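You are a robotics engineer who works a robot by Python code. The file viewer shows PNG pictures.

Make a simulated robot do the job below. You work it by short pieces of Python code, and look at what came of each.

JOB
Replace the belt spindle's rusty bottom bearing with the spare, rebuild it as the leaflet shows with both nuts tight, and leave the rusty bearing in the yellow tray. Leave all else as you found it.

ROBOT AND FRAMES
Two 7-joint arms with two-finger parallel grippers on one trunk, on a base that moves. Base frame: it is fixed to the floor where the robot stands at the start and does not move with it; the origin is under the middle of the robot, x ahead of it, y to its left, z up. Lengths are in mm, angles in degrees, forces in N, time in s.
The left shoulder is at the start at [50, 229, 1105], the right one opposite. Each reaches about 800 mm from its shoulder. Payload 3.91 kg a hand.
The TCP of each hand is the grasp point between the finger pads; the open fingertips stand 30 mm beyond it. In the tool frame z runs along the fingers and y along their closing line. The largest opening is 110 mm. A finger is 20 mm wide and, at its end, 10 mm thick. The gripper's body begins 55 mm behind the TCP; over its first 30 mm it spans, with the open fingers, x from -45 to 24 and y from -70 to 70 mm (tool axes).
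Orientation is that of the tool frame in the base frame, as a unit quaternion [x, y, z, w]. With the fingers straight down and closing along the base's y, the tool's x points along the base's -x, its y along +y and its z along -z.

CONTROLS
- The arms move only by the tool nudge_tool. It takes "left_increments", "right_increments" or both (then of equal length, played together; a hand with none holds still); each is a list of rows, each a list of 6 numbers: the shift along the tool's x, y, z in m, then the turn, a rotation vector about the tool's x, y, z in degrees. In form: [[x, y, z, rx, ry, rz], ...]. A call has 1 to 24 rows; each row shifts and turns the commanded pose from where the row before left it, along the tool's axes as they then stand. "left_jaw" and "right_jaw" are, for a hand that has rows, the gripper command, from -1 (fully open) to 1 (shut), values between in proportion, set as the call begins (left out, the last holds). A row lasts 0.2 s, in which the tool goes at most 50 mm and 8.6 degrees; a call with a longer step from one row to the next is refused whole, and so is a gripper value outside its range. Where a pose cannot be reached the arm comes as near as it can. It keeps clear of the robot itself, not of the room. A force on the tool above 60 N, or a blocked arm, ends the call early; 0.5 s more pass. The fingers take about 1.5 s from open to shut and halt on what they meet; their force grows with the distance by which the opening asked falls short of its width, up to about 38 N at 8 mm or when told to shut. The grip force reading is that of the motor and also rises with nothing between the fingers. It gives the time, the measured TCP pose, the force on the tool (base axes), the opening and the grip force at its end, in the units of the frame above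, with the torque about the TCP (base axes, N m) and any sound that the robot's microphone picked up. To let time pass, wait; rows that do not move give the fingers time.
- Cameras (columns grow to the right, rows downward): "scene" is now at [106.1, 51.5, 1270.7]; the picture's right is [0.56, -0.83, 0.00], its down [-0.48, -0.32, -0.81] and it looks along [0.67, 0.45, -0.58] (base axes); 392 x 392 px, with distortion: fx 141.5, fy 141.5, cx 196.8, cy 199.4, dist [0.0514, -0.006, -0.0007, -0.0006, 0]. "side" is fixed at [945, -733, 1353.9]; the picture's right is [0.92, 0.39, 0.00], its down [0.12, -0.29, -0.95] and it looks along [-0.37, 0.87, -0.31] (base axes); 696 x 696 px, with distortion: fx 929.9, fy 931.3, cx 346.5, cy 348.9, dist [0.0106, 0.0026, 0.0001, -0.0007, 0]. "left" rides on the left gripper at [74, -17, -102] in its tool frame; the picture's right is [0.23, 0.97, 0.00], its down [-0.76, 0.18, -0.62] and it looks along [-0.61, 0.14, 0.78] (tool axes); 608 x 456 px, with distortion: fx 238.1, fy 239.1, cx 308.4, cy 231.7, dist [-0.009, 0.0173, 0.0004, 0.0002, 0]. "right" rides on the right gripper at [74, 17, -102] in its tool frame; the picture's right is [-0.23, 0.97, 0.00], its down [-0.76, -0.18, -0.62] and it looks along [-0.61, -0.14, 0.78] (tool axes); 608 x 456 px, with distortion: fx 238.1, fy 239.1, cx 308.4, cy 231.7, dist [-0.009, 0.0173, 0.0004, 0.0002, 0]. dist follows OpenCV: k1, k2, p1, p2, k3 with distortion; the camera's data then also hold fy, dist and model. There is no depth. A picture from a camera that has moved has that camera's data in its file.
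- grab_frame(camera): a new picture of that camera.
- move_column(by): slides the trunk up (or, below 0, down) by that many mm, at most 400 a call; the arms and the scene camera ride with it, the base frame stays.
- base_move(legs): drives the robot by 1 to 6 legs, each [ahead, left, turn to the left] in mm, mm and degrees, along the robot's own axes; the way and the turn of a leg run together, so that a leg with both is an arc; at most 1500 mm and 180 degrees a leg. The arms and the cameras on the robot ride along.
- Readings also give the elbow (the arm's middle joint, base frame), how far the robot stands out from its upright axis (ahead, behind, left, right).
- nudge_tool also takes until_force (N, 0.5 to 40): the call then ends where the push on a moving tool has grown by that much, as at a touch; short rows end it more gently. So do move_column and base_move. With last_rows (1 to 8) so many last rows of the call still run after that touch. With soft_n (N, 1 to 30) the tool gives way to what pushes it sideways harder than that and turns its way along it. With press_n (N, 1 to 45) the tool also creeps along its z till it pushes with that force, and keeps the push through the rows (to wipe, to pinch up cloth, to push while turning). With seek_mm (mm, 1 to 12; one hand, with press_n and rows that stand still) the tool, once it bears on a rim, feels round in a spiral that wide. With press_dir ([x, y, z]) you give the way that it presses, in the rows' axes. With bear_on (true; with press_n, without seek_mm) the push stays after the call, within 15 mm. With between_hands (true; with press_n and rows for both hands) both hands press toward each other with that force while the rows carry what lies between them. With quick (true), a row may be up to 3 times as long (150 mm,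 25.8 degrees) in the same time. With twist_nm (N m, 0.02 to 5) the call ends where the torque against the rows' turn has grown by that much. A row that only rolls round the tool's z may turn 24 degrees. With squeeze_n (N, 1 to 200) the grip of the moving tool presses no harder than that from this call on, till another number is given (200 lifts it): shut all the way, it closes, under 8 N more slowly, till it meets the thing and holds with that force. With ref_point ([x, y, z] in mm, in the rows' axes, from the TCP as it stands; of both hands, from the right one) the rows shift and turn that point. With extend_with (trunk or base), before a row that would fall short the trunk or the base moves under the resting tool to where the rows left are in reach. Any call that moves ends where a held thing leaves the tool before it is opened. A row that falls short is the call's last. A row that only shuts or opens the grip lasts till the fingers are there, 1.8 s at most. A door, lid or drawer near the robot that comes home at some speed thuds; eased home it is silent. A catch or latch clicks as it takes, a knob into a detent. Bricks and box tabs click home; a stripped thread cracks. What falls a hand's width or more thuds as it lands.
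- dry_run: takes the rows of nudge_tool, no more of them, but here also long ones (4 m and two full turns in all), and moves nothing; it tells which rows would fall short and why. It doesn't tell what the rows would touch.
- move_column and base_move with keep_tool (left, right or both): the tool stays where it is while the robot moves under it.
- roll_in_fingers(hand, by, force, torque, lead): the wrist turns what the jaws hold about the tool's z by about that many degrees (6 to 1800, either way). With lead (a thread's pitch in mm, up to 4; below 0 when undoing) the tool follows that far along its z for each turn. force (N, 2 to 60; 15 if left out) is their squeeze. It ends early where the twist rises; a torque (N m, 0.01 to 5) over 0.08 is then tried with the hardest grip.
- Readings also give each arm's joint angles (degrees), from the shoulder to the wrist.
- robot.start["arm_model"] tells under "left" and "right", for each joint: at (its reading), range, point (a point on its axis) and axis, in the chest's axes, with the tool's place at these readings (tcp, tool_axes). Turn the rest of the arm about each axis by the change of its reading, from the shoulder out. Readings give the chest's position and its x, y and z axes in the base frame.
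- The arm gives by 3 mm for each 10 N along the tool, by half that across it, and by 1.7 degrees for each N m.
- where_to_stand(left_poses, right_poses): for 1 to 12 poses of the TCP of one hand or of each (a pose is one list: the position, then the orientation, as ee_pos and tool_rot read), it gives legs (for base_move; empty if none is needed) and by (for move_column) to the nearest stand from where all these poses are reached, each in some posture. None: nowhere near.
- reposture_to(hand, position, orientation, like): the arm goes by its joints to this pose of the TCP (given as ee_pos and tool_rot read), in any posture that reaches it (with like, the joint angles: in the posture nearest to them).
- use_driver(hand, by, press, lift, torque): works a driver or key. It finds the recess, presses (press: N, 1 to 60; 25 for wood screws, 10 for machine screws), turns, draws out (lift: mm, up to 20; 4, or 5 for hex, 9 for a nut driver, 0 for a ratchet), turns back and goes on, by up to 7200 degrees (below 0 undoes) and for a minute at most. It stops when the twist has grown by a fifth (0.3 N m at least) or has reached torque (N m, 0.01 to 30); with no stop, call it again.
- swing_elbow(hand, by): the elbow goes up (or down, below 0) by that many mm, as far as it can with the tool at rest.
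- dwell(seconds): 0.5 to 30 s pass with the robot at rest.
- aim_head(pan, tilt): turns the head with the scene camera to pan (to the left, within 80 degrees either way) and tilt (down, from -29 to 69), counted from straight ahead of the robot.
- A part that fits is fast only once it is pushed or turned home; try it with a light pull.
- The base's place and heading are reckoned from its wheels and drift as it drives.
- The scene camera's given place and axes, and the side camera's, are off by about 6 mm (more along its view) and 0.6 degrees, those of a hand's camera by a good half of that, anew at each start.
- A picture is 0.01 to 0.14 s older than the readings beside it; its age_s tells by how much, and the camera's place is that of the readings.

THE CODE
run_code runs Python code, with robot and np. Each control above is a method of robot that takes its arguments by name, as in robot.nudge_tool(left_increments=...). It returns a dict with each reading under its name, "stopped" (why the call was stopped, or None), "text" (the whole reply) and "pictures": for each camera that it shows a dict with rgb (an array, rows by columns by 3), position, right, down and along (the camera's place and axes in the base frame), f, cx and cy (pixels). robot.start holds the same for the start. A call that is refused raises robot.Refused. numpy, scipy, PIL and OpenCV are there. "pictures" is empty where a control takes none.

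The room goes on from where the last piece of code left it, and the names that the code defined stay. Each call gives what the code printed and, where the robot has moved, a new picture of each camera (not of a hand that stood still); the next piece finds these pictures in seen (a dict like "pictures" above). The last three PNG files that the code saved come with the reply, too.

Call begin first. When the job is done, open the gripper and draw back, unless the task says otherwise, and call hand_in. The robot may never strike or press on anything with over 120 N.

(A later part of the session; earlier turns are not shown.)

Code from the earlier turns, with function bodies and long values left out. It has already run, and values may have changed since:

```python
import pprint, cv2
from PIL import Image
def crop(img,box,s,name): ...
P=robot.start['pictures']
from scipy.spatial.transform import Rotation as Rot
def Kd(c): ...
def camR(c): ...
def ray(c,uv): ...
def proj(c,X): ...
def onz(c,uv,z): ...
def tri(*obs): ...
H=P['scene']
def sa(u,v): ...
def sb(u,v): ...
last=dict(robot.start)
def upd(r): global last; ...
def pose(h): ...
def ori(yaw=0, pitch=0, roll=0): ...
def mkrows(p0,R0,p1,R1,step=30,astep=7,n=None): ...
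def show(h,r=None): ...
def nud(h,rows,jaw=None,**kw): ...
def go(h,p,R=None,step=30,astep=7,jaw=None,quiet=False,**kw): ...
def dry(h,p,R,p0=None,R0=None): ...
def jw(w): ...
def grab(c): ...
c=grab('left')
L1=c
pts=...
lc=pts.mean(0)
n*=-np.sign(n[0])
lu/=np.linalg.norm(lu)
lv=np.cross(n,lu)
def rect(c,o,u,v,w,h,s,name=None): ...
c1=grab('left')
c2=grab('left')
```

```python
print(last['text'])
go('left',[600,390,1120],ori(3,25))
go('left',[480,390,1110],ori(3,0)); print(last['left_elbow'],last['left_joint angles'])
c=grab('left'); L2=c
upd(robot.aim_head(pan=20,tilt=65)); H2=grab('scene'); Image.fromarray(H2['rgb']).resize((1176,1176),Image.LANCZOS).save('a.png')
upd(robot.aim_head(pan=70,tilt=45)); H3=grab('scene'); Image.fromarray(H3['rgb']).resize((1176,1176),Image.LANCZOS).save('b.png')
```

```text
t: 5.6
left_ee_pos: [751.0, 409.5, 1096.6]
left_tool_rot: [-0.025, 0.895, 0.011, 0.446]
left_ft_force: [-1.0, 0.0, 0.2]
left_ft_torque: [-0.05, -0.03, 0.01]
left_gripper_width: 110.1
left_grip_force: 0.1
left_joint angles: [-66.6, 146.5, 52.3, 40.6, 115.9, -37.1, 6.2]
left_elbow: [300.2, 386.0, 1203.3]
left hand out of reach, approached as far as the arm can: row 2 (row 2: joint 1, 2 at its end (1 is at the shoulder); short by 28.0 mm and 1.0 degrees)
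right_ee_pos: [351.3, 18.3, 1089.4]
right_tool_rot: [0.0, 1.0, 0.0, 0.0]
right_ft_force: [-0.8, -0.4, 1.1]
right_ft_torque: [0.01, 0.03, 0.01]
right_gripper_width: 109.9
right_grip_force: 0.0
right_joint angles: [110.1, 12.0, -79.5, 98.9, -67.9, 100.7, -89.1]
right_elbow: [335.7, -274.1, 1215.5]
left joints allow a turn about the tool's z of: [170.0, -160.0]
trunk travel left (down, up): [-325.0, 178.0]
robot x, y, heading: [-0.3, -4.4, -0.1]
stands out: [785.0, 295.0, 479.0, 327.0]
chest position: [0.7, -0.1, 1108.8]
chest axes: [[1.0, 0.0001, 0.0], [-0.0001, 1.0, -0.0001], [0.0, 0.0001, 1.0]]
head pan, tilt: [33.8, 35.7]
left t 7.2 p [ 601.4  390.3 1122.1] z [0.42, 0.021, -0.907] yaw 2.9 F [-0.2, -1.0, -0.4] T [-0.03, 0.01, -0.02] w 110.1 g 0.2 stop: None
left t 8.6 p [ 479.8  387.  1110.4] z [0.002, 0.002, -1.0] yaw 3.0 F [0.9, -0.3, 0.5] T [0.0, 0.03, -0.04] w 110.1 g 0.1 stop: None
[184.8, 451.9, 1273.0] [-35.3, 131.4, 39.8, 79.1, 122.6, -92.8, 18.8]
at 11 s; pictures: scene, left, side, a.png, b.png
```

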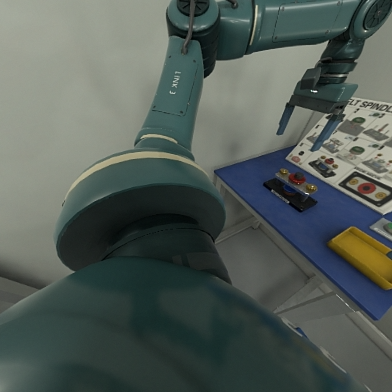

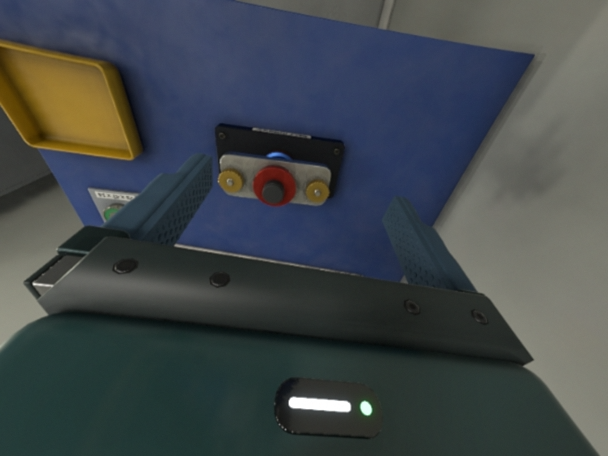

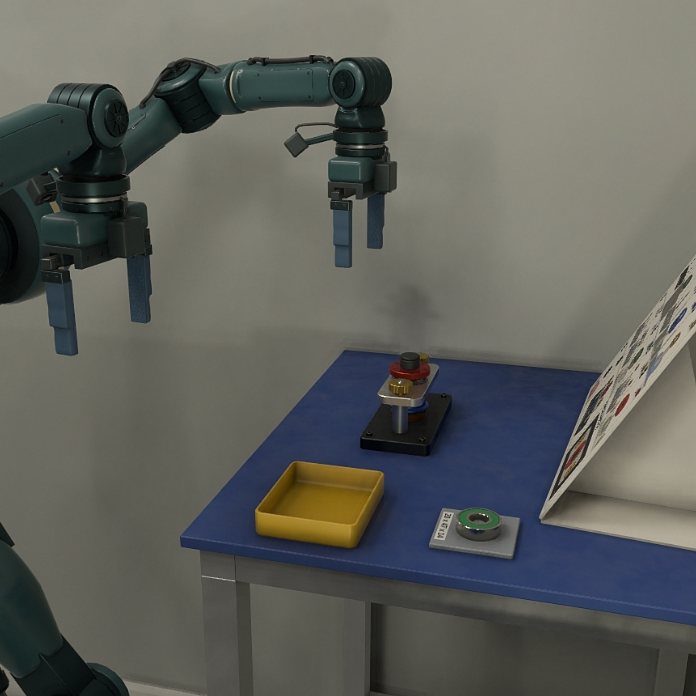

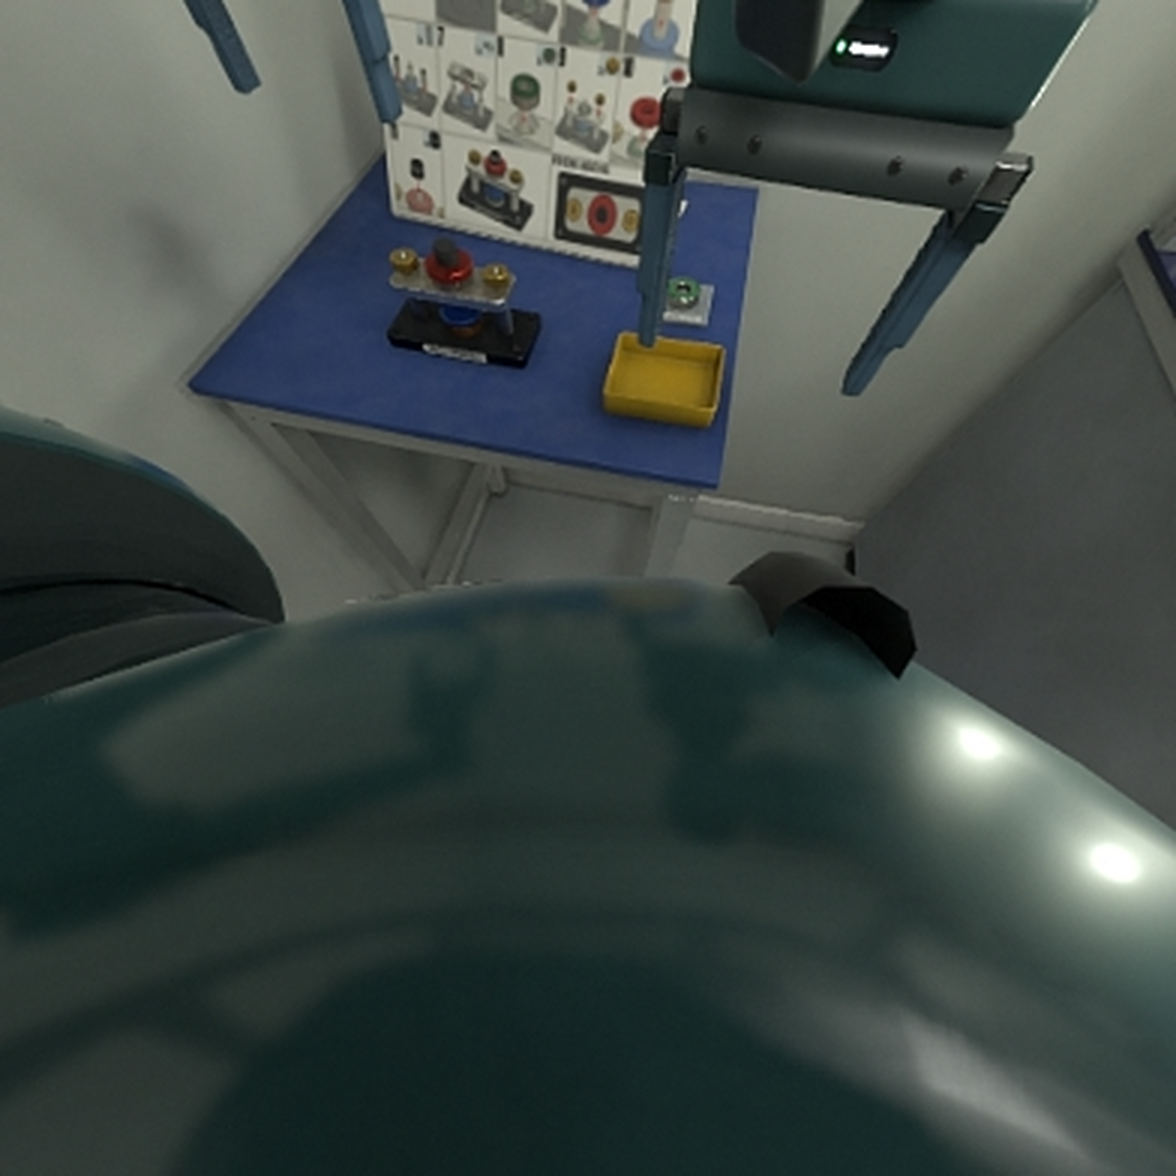

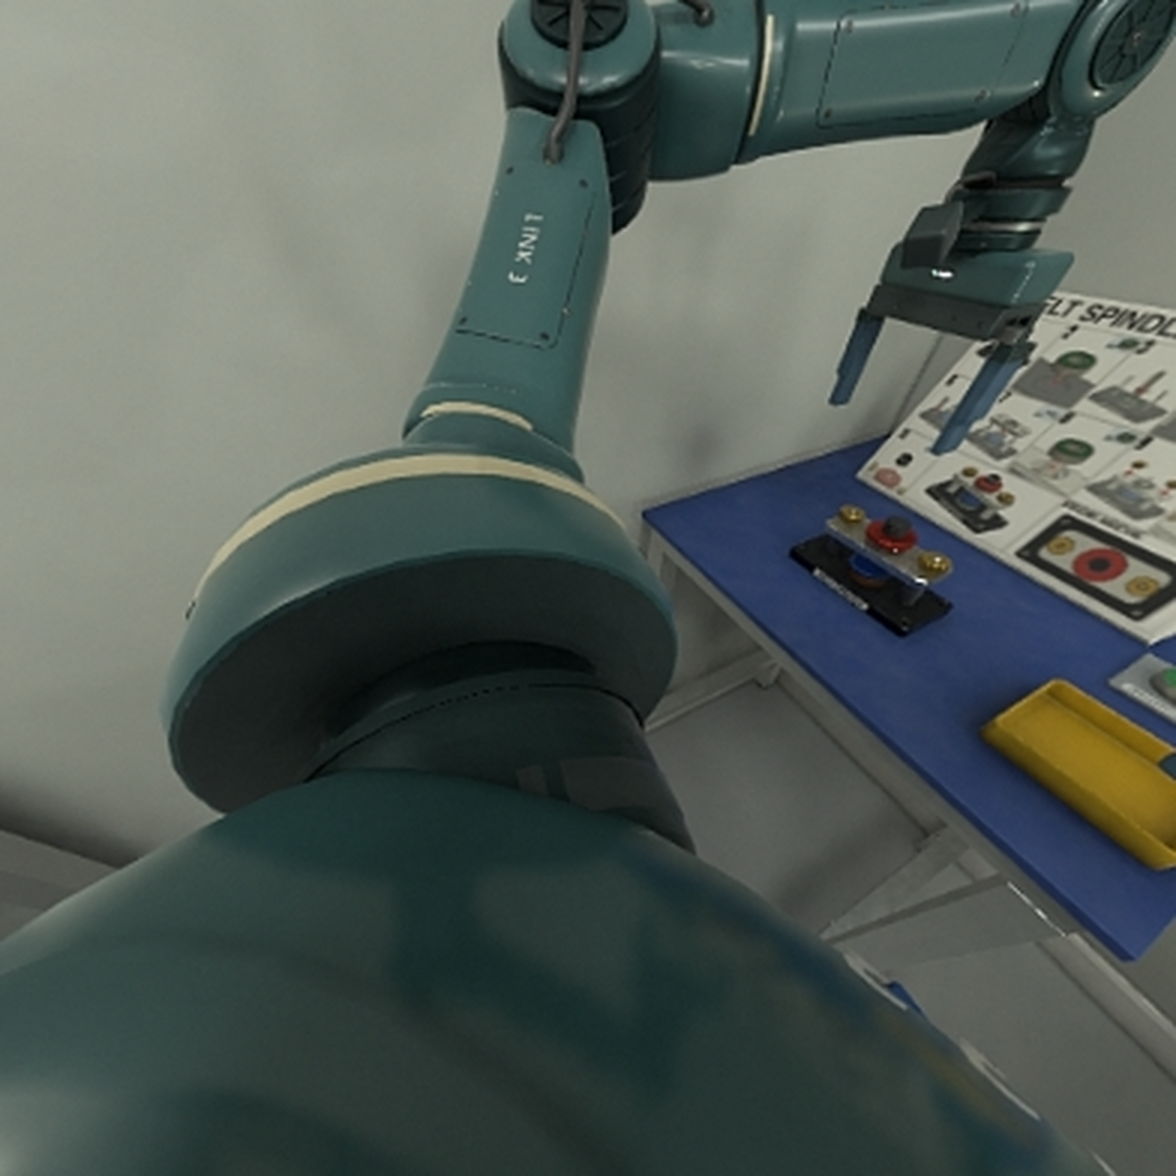

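```python
R0c=P['right']
print('table corner',onz(L2,(533,55),857),onz(L2,(432,225),857),onz(L2,(235,2),857))
print('wheel',onz(R0c,(225,30),100),onz(R0c,(250,22),100),onz(R0c,(197,8),100))
print('leg',onz(R0c,(320,92),0),onz(H,(228,332),0))
print('toolbox',[onz(H,u,60) for u in [(250,303),(322,338),(245,337)]])
print('table near corner',onz(R0c,(311,178),857),onz(R0c,(607,76),857))
crop(L2['rgb'],(200,110,360,220),8,'a.png')
AM=robot.start['arm_model']
def fk(h,q,full=False):
    m=AM[h]; T=np.eye(4); pts=[]
    for i in range(7):
        a=np.array(m['axis'][i]);p=np.array(m['point'][i]); pts.append(T[:3,:3]@p+T[:3,3])
        Ri=Rot.from_rotvec(a/np.linalg.norm(a)*np.radians(q[i]-m['at'][i])).as_matrix()
        Ti=np.eye(4);Ti[:3,:3]=Ri;Ti[:3,3]=p-Ri@p;T=T@Ti
    tcp=T[:3,:3]@np.array(m['tcp'])+T[:3,3]; R=Rot.from_matrix(T[:3,:3]@np.array(m['tool_axes']).T)
    return (tcp,R,pts) if full else (tcp,R)
t,R,pp=fk('left',last['left_joint angles'],True); print(t+last['chest position'],pp[3]+last['chest position'],last['left_ee_pos'],last['left_elbow'])
from scipy.optimize import least_squares
def ik(h,p,R,chest,q0,w=0.05,head=0):
    lim=np.array(AM[h]['range']); Rh=Rot.from_euler('z',-head,degrees=True); pl=Rh.apply(np.array(p)-chest); Rl=Rh*R
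    def f(q):
        t,Rq=fk(h,q); return np.r_[t-pl,np.degrees((Rq*Rl.inv()).as_rotvec())*5,w*(q-q0)]
    s=least_squares(f,np.clip(q0,lim[:,0]+1,lim[:,1]-1),bounds=(lim[:,0],lim[:,1])); 
    return s.x.round(1),round(float(np.linalg.norm(s.fun[:6])),1),(Rh.inv().apply(fk(h,s.x,True)[2][3])+chest).round()
for ch in ([0,0,1105],[0,0,1200],[60,0,1200],[100,0,1200]):
  print(ch)
  for p in ([560,373,890],[560,373,1060],[460,300,880],[547,123,900],[727,139,890]):
    print('  ',p,ik('left',p,ori(7),np.array(ch),np.array([50,50,30,80,80,-80,0.])))
```

```text
table corner [349.33 625.56 857.  ] [599.43 661.75 857.  ] [398.47 282.46 857.  ]
wheel [ 183.08 -238.32  100.  ] [ 183.23 -145.34  100.  ] [ 113.08 -304.41  100.  ]
leg [456.69  49.58   0.  ] [449.36  34.2    0.  ]
toolbox [array([662.12, -34.91,  60.  ]), array([ 734.36, -438.91,   60.  ]), array([471.5 , -59.24,  60.  ])]
table near corner [436.21   4.21 857.  ] [392.94 364.52 857.  ]
[ 480.57  387.68 1111.14] [ 187.74  452.51 1275.19] [480.3, 386.8, 1110.4] [187.7, 451.5, 1270.6]
[0, 0, 1105]
   [560, 373, 890] (array([  56. ,   32.8,  -23.5,   67.1,   41.8, -113.9,   13.2]), 0.1, array([280., 390., 972.]))
   [560, 373, 1060] (array([  93.2,   42.3,  -64.3,   59.6,   77.2, -115. ,   21.9]), 0.2, array([ 290.,  425., 1127.]))
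   [460, 300, 880] (array([  43.9,   44.4,  -31.4,  101.4,   61. , -115. ,   40.7]), 0.1, array([221., 439., 952.]))
   [547, 123, 900] (array([  62. ,   14. ,  -43.7,   75. ,   49.8, -115. ,   47.2]), 0.1, array([325., 291., 975.]))
   [727, 139, 890] (array([ 84.3,  -6. , -25.6,   7.6,  24.7, -84.7,  16.2]), 60.2, array([ 358.,  188., 1092.]))
[0, 0, 1200]
   [560, 373, 890] (array([  47.8,   30.4,  -23. ,   62.1,   38.1, -102.3,   10.6]), 0.1, array([ 263.,  379., 1031.]))
   [560, 373, 1060] (array([  70.6,   40. ,  -40.9,   66.4,   59.3, -115. ,   20. ]), 0.1, array([ 287.,  418., 1132.]))
   [460, 300, 880] (array([  28.9,   35.2,  -22.3,   96.5,   43.7, -109.5,   30.4]), 0.1, array([191., 402., 983.]))
   [547, 123, 900] (array([  48.8,    8.2,  -34.5,   71. ,   32.2, -108.8,   37.8]), 0.1, array([ 293.,  262., 1009.]))
   [727, 139, 890] (array([ 76.1,  -5.8, -26.2,   7.6,  24. , -75.7,  16.2]), 69.0, array([ 353.,  189., 1143.]))
[60, 0, 1200]
   [560, 373, 890] (array([  35.7,   37.8,  -19.9,   81.8,   44.1, -106.5,   17.7]), 0.0, array([ 271.,  414., 1009.]))
   [560, 373, 1060] (array([  65.4,   51.8,  -42.8,   85.5,   71.2, -115. ,   30.3]), 0.1, array([ 300.,  464., 1129.]))
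   [460, 300, 880] (array([  18.3,   40.8,  -18.7,  110.6,   47.2, -110.2,   36.2]), 0.1, array([203., 427., 979.]))
   [547, 123, 900] (array([  40.6,   13. ,  -35.6,   89.1,   34.8, -114.7,   45.3]), 0.1, array([321., 287., 979.]))
   [727, 139, 890] (array([ 75.4,  -6.4, -26.5,   7.8,  24.2, -80.4,  17. ]), 19.8, array([ 412.,  185., 1140.]))
[100, 0, 1200]
   [560, 373, 890] (array([  27.8,   42.3,  -17. ,   92.5,   47.8, -107.5,   21.9]), 0.0, array([ 276.,  433., 1003.]))
   [560, 373, 1060] (array([  60.5,   58.1,  -40. ,   96.2,   76.2, -115. ,   35.2]), 0.1, array([ 309.,  486., 1127.]))
   [460, 300, 880] (array([  10.5,   44.3,  -15.4,  119.1,   49. , -109.6,   39.5]), 0.1, array([210., 442., 982.]))
   [547, 123, 900] (array([  38.6,   18.9,  -40.7,   99.3,   41.4, -115. ,   53.9]), 0.1, array([347., 317., 977.]))
   [727, 139, 890] (array([ 64. ,  -0.6, -30.2,  33.2,  26.7, -93.4,  23.5]), 0.1, array([ 436.,  216., 1080.]))
at 11 s; pictures: a.png
```

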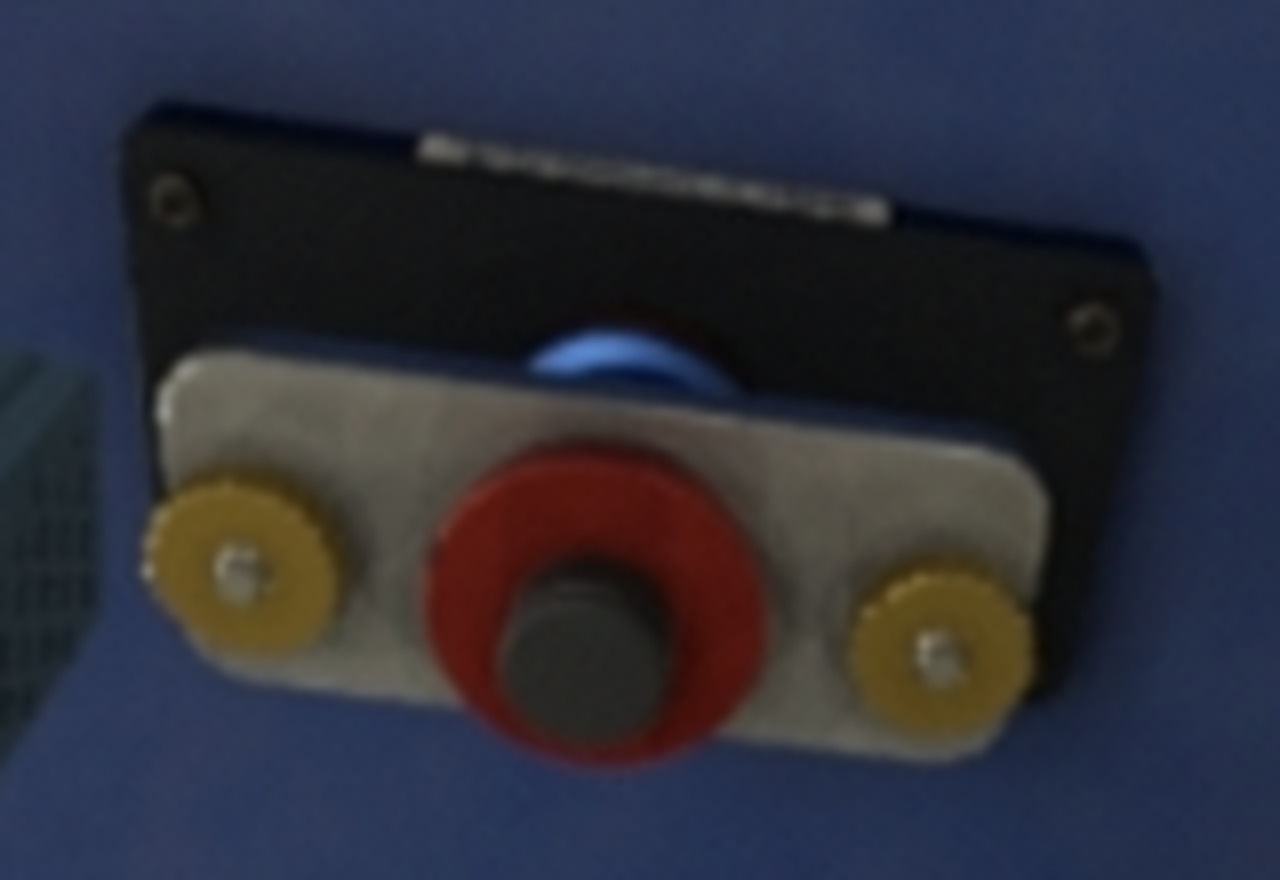

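```python
upd(robot.aim_head(pan=33,tilt=38))
go('right',[351,-60,1089],ori(0,-22)); c=grab('right'); R2=c
print(last['text'])
rect(c,[300,0,100],[0,-1,0],[1,0,0],1000,800,1,'a.png')
```

```text
right t 14.2 p [ 350.4  -59.7 1088.7] z [-0.379, 0.0, -0.925] yaw -0.1 F [0.0, -0.4, 0.6] T [0.01, 0.02, -0.02] w 109.9 g 0.0 stop: None
t: 14.2
left_ee_pos: [480.2, 386.9, 1110.4]
left_tool_rot: [-0.026, 1.0, 0.001, 0.001]
left_ft_force: [0.1, -0.6, 0.2]
left_ft_torque: [-0.04, -0.01, -0.01]
left_gripper_width: 110.1
left_grip_force: 0.1
left_joint angles: [-35.3, 131.5, 39.8, 78.7, 122.7, -93.0, 18.7]
left_elbow: [186.7, 452.5, 1272.2]
right_ee_pos: [350.4, -59.7, 1088.7]
right_tool_rot: [0.001, 0.981, 0.0, -0.193]
right_ft_force: [0.0, -0.4, 0.6]
right_ft_torque: [0.01, 0.02, -0.02]
right_gripper_width: 109.9
right_grip_force: 0.0
right_joint angles: [108.6, 23.9, -84.0, 95.7, -49.2, 106.3, -99.9]
right_elbow: [327.4, -334.3, 1200.6]
right joints allow a turn about the tool's z of: [310.0, -80.0]
trunk travel left (down, up): [-325.0, 178.0]
robot x, y, heading: [-0.3, -4.4, -0.1]
stands out: [525.0, 295.0, 523.0, 396.0]
chest position: [0.8, 0.3, 1105.5]
chest axes: [[1.0, 0.0, 0.0001], [0.0, 1.0, -0.0001], [-0.0001, 0.0001, 1.0]]
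head pan, tilt: [33.0, 37.9]
at 14 s; pictures: scene, right, side, a.png
```

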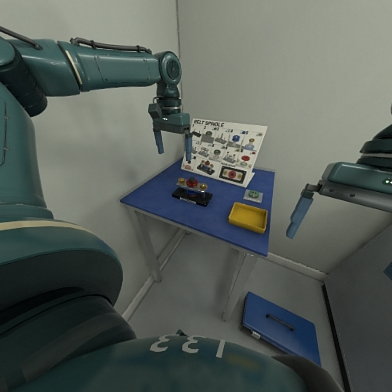

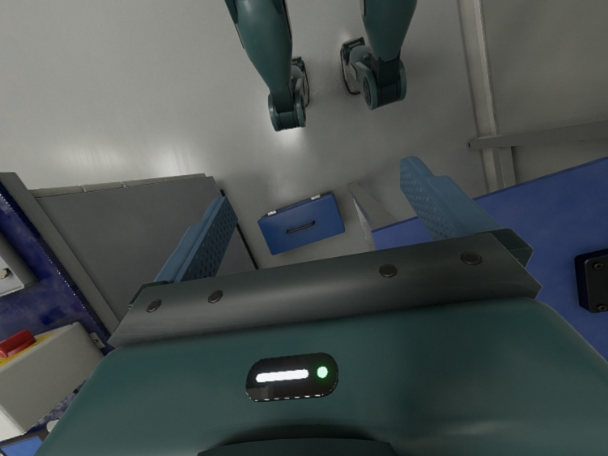

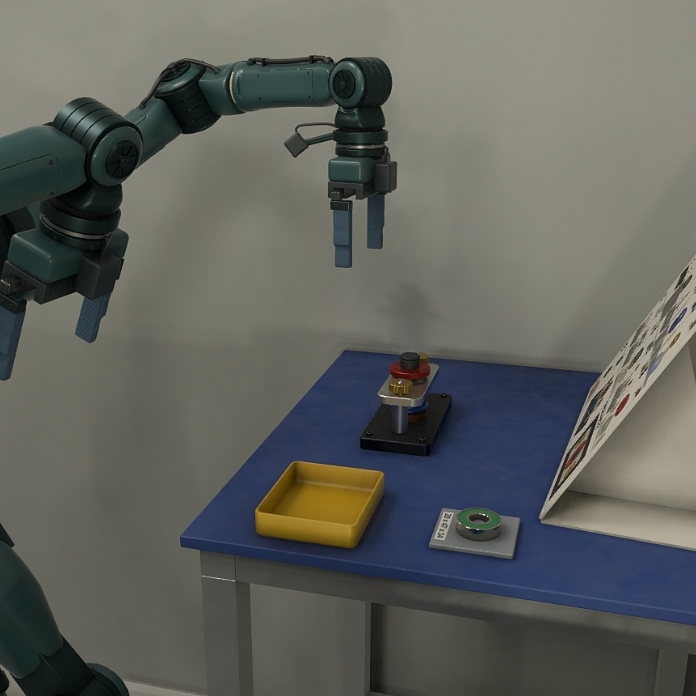

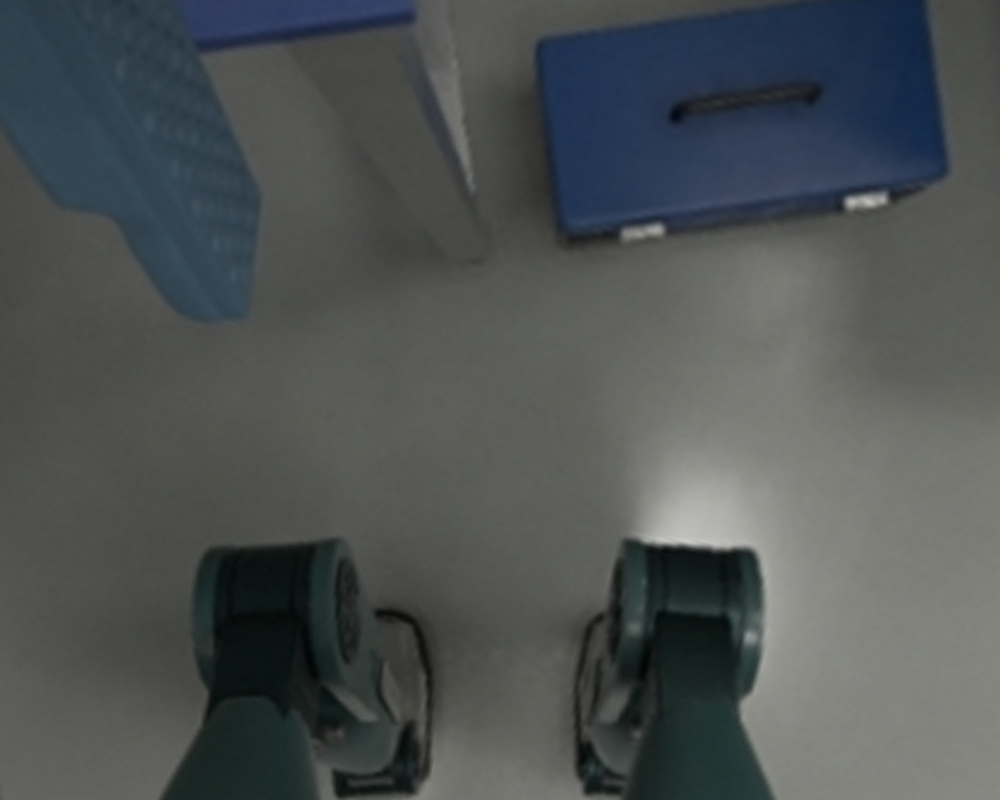

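```python
print('cabinet foot',onz(R2,(213,177),0),onz(R2,(257,268),0),'top',onz(R2,(16,173),870),onz(R2,(103,345),870))
go('right',[300,-120,1060],ori(0,0))
r=upd(robot.move_column(by=110)); print(r['stopped'],last['chest position'])
r=upd(robot.base_move(legs=[[100,-40,0]])); print(r['text'])
```

```text
cabinet foot [ 274.88 -648.64    0.  ] [ 811.8  -560.98    0.  ] top [ 238.04 -513.46  870.  ] [ 560.32 -530.79  870.  ]
right t 15.5 p [ 302.4 -118.  1059.8] z [0.004, 0.002, -1.0] yaw -0.2 F [0.3, 0.3, -0.8] T [0.02, 0.03, 0.01] w 109.9 g 0.1 stop: None
None [0.3, -0.0, 1212.9]
t: 18.9
left_ee_pos: [580.4, 348.4, 1217.8]
left_tool_rot: [-0.026, 1.0, 0.001, 0.001]
left_ft_force: [0.2, -0.7, -0.2]
left_ft_torque: [0.0, -0.02, 0.01]
left_gripper_width: 110.1
left_grip_force: 0.0
left_joint angles: [-34.9, 132.0, 39.2, 78.5, 123.2, -93.0, 18.4]
left_elbow: [287.9, 412.2, 1381.3]
right_ee_pos: [403.5, -158.7, 1170.4]
right_tool_rot: [0.0, 1.0, 0.001, 0.0]
right_ft_force: [-0.5, 0.5, -1.0]
right_ft_torque: [0.01, 0.02, -0.01]
right_gripper_width: 109.9
right_grip_force: 0.1
right_joint angles: [114.2, 40.5, -83.5, 126.2, -61.9, 96.4, -91.4]
right_elbow: [376.4, -452.8, 1318.6]
trunk travel left (down, up): [-433.0, 70.0]
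robot x, y, heading: [101.0, -40.3, -0.2]
stands out: [526.0, 295.0, 522.0, 476.0]
chest position: [102.4, -40.5, 1213.2]
chest axes: [[1.0, 0.0008, -0.0007], [-0.0008, 1.0, 0.0002], [0.0007, -0.0002, 1.0]]
head pan, tilt: [33.0, 37.9]
at 19 s; pictures: scene, right, left, side
```

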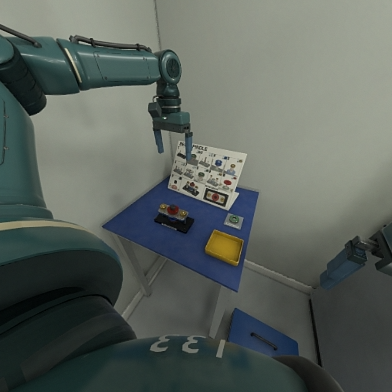

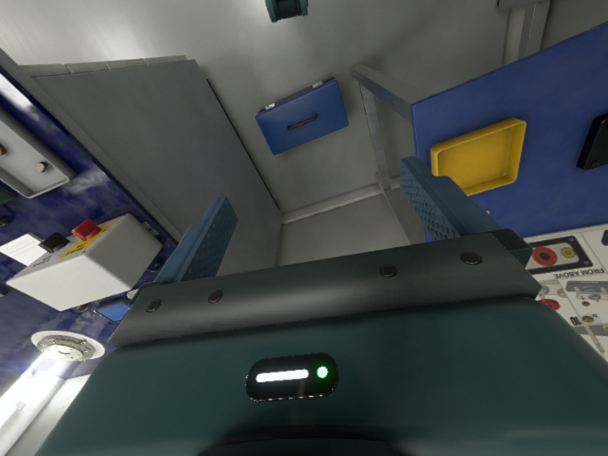

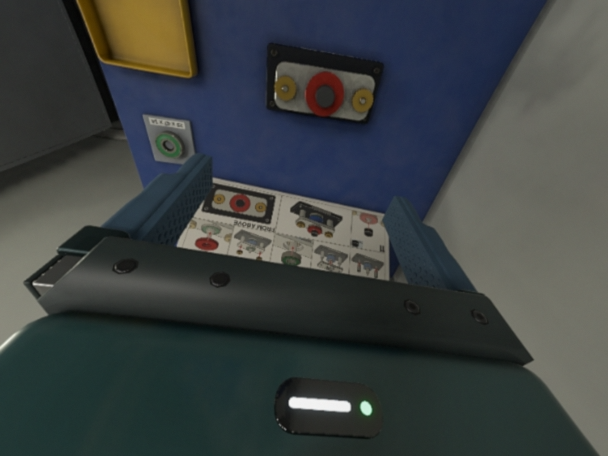

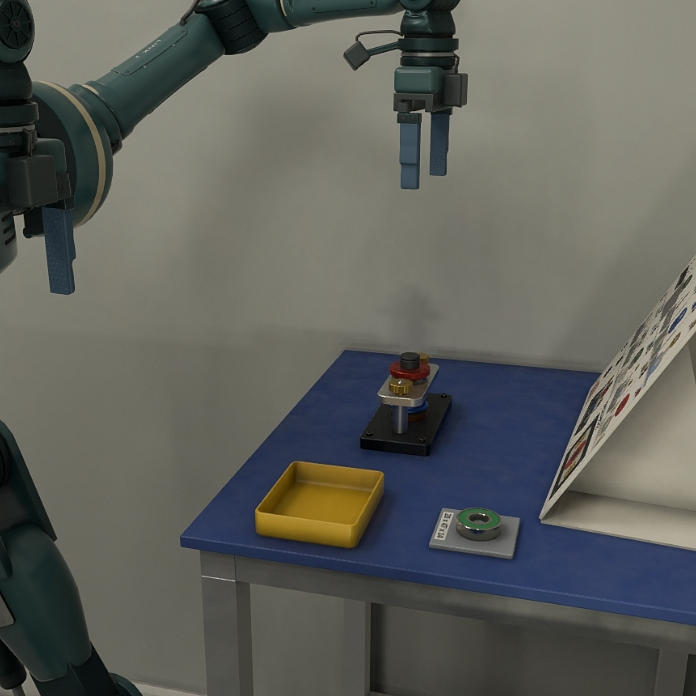

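```python
L3=seen['left']
def nud(h,rows,jaw=None,**kw):
    a={h+'_increments':rows}
    if jaw is not None: a[h+'_jaw']=float(jaw)
    r=upd(robot.nudge_tool(**a,**kw))
    for l in r['text'].split('\n'):
        if not any(l.startswith(k) for k in ('t:','left_','right_','trunk tr','robot x','stands','chest','head pan','left joints allow','right joints allow')): print('  >>',l)
    return r
go('right',[440,-40,1170],ori(0,0)); print(last['right_elbow'],last['stands out'])
upd(robot.aim_head(pan=-60,tilt=20)); c=grab('scene'); Image.fromarray(c['rgb']).resize((980,980),Image.LANCZOS).save('a.png')
upd(robot.aim_head(pan=40,tilt=45))
ch=np.array(last['chest position'])
go('left',[500,390,1100],ori(7,0)); print(last['left_elbow'],last['left_joint angles'],last['stands out'])
print(ik('left',[500,390,1100],ori(7),ch,np.array([50,50,-30,80,60,-100,20.])))
```

```text
right t 20.3 p [ 440.1  -38.7 1169.1] z [0.0, -0.002, -1.0] yaw -0.0 F [-0.9, 0.6, 0.7] T [0.0, 0.01, -0.01] w 109.9 g 0.0 stop: None
[430.4, -339.1, 1333.4] [525.0, 295.0, 522.0, 350.0]
left t 25.9 p [ 499.3  390.5 1100. ] z [0.004, -0.002, -1.0] yaw 6.9 F [0.3, 0.3, -0.1] T [0.03, 0.01, -0.01] w 110.1 g 0.1 stop: None
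[213.1, 476.6, 1299.2] [-24.7, 108.9, 26.3, 103.4, 106.7, -86.2, 28.0] [445.0, 295.0, 587.0, 351.0]
(array([  53.1,   72.7,  -30.9,  103.4,   84.8, -115. ,   31. ]), 0.0, array([ 243.,  483., 1165.]))
at 26 s; pictures: scene, right, left, side, a.png
```

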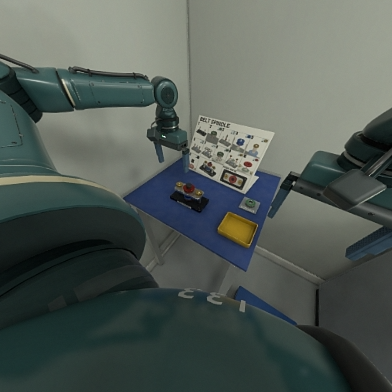

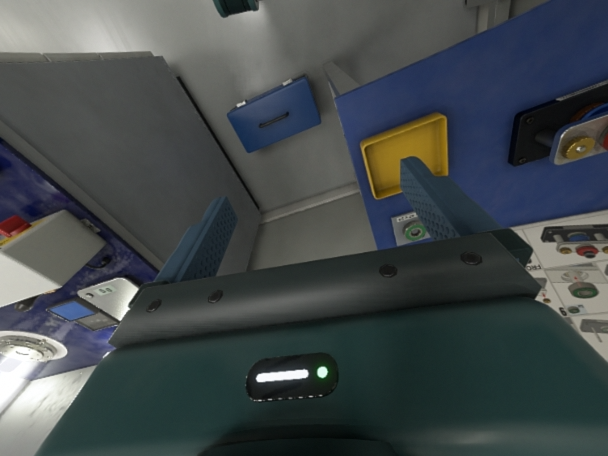

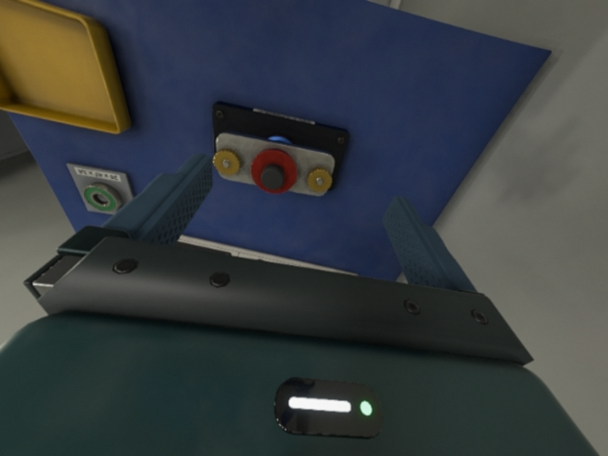

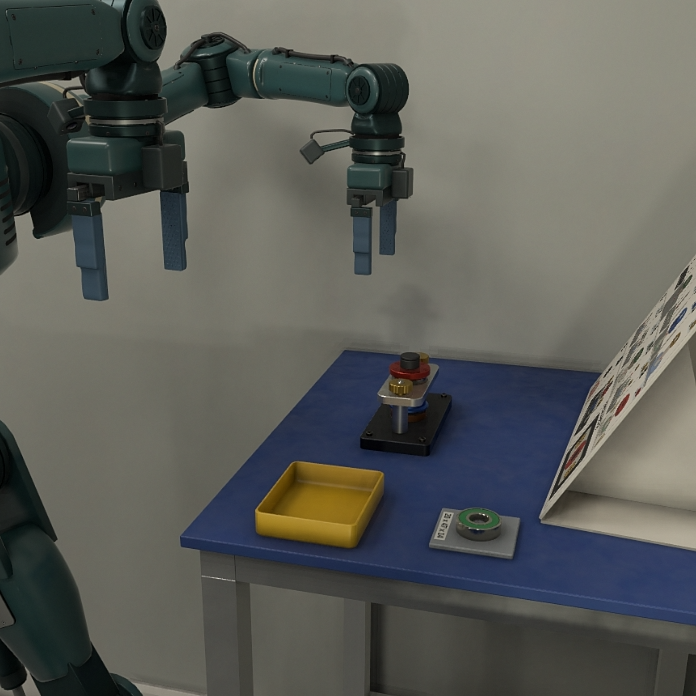

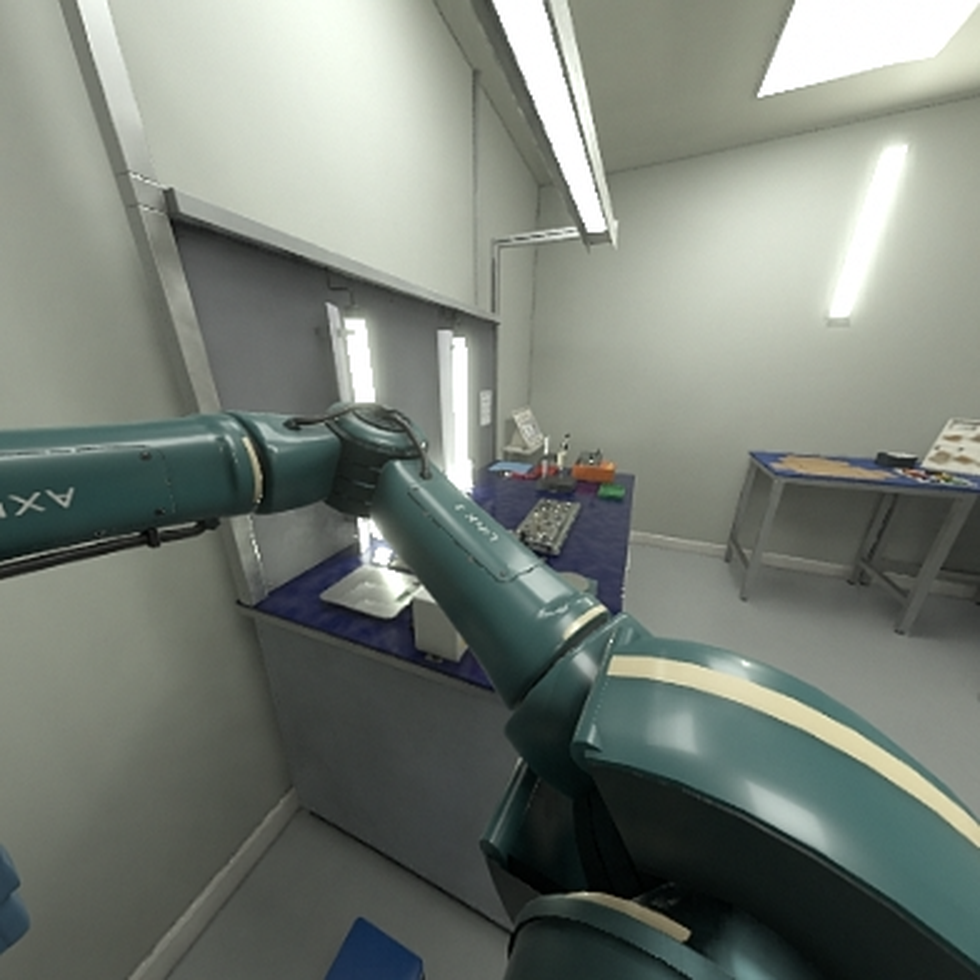

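```python
L4=seen['left']
q=ik('left',[520,370,1080],ori(7),ch,np.array([50,50,-30,80,60,-100,20.]))[0]; q[5]=-110; print(q)
r=upd(robot.reposture_to(hand='left',position=[520,370,1080],orientation=[float(x) for x in ori(7).as_quat()],like=[float(x) for x in q])); print(r['text'])
```

```text
[  52.6   67.   -31.7  102.1   80.3 -110.    32.8]
t: 29.1
left_ee_pos: [520.6, 369.6, 1081.6]
left_tool_rot: [-0.061, 0.998, 0.0, 0.002]
left_ft_force: [0.2, -0.1, 0.5]
left_ft_torque: [0.03, 0.0, 0.01]
left_gripper_width: 110.1
left_grip_force: 0.1
left_joint angles: [56.0, 68.8, -36.9, 102.0, 82.1, -112.5, 33.0]
left_elbow: [260.7, 474.4, 1157.9]
right_ee_pos: [440.2, -39.0, 1169.6]
right_tool_rot: [0.0, 1.0, 0.001, 0.0]
right_ft_force: [0.0, -0.1, 0.2]
right_ft_torque: [0.03, -0.02, 0.0]
right_gripper_width: 109.9
right_grip_force: 0.0
right_joint angles: [112.9, 16.8, -86.1, 106.7, -65.9, 93.4, -88.4]
right_elbow: [431.2, -338.2, 1331.5]
trunk travel left (down, up): [-433.0, 70.0]
robot x, y, heading: [101.5, -40.5, -0.2]
stands out: [466.0, 295.0, 582.0, 351.0]
chest position: [101.3, -39.7, 1214.0]
chest axes: [[1.0, 0.0009, 0.0], [-0.0009, 1.0, 0.0], [0.0, 0.0, 1.0]]
head pan, tilt: [40.1, 45.0]
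at 29 s; pictures: scene, left, side
```

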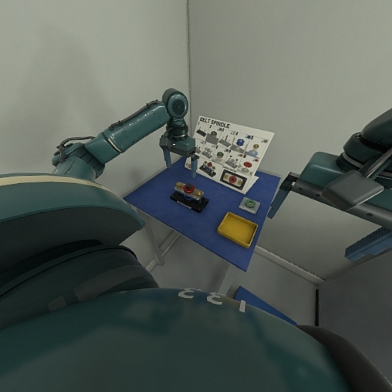

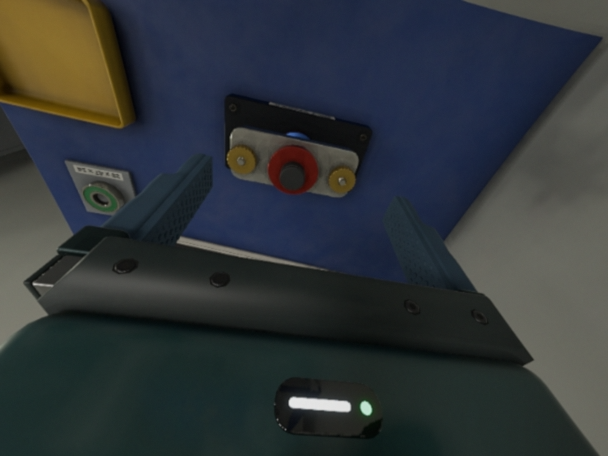

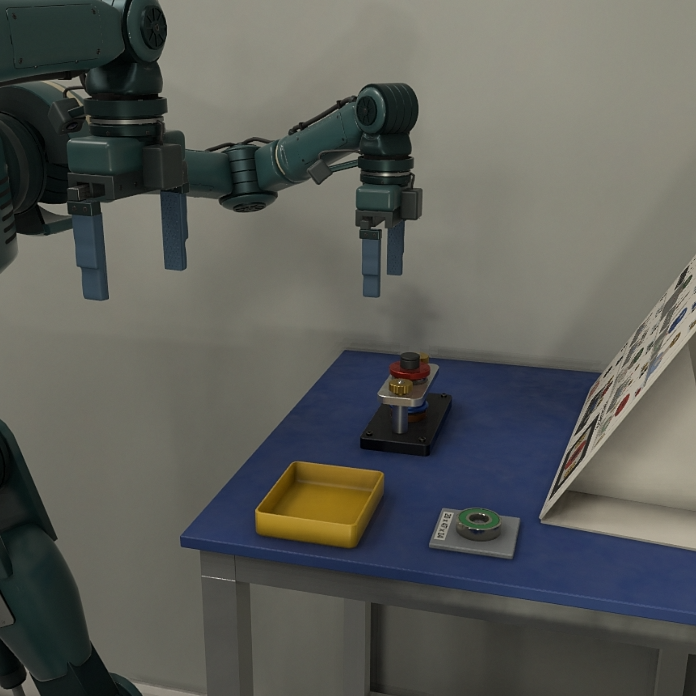

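```python
V=[]
def snap(h='left'):
    upd(robot.dwell(seconds=0.5))
    c=dict(grab(h)); c['p'],c['R']=pose(h); c['h']=h; return c
for (p,y,pi) in [([560,373,1020],7,0),([565,373,1020],-50,0),([565,373,1020],-100,0),([560,373,1020],55,0),([560,373,1020],100,0),([520,373,1020],7,0),([510,373,1000],7,30)]:
    go('left',p,ori(y,pi)); V.append(snap()); print(last['left_joint angles'],last['left_elbow'])
def mosaic(ims,nc,name):
    h,w=ims[0].shape[:2]; nr=(len(ims)+nc-1)//nc; M=np.zeros((nr*h,nc*w,3),np.uint8)
    for i,im in enumerate(ims): M[i//nc*h:(i//nc+1)*h,i%nc*w:(i%nc+1)*w]=im
    Image.fromarray(M).save(name)
mosaic([c['rgb'][:300] for c in V],2,'a.png')
mosaic([rect(c,[562,375,940],[0,-1,0],[1,0,0],180,110,4) for c in V],2,'b.png')
```

```text
left t 30.1 p [ 559.9  374.3 1018.1] z [-0.004, -0.0, -1.0] yaw 7.0 F [-0.1, 0.1, -0.5] T [-0.01, 0.02, 0.01] w 110.1 g 0.0 stop: None
[57.0, 64.7, -46.6, 92.9, 76.9, -103.3, 28.3] [278.0, 463.2, 1143.9]
left t 32.7 p [ 565.5  371.9 1019.6] z [-0.004, -0.0, -1.0] yaw -50.2 F [0.1, -0.7, 1.3] T [0.03, -0.02, 0.01] w 110.1 g 0.0 stop: None
[58.9, 64.0, -48.7, 91.9, 77.1, -103.2, -28.4] [288.3, 462.4, 1146.1]
left t 35.3 p [ 564.7  371.8 1020.3] z [-0.003, 0.0, -1.0] yaw -99.8 F [-0.6, 0.3, 0.8] T [-0.01, 0.02, 0.02] w 110.1 g 0.0 stop: None
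[61.2, 65.0, -52.0, 91.9, 78.3, -101.8, -78.0] [288.3, 465.4, 1150.3]
left t 40.9 p [ 560.3  375.1 1018.6] z [-0.003, 0.001, -1.0] yaw 54.9 F [-0.1, 0.6, 0.4] T [0.01, 0.03, 0.0] w 110.1 g 0.1 stop: None
[54.9, 64.0, -43.4, 93.1, 75.8, -104.6, 76.1] [281.3, 461.5, 1138.4]
left t 43.3 p [ 560.8  373.1 1021.2] z [0.003, -0.003, -1.0] yaw 99.7 F [0.1, -0.5, 0.2] T [0.0, 0.03, -0.01] w 110.1 g 0.0 stop: None
[53.6, 63.2, -41.4, 93.5, 75.0, -105.5, 121.3] [281.7, 460.4, 1135.3]
left t 46.9 p [ 518.6  373.6 1019.8] z [-0.002, -0.002, -1.0] yaw 6.9 F [-0.1, 0.5, -0.1] T [-0.01, -0.01, -0.02] w 110.1 g 0.1 stop: None
[50.0, 71.9, -42.4, 102.8, 80.7, -101.4, 32.0] [246.4, 478.7, 1154.4]
left t 48.9 p [510.3 371.6 999.2] z [0.503, 0.065, -0.862] yaw 6.8 F [0.5, 0.2, -0.5] T [0.04, -0.05, -0.01] w 110.1 g 0.0 stop: None
[33.9, 94.5, -46.3, 124.8, 63.1, -55.7, 48.4] [158.2, 499.1, 1229.6]
at 49 s; pictures: scene, left, side, a.png, b.png
```

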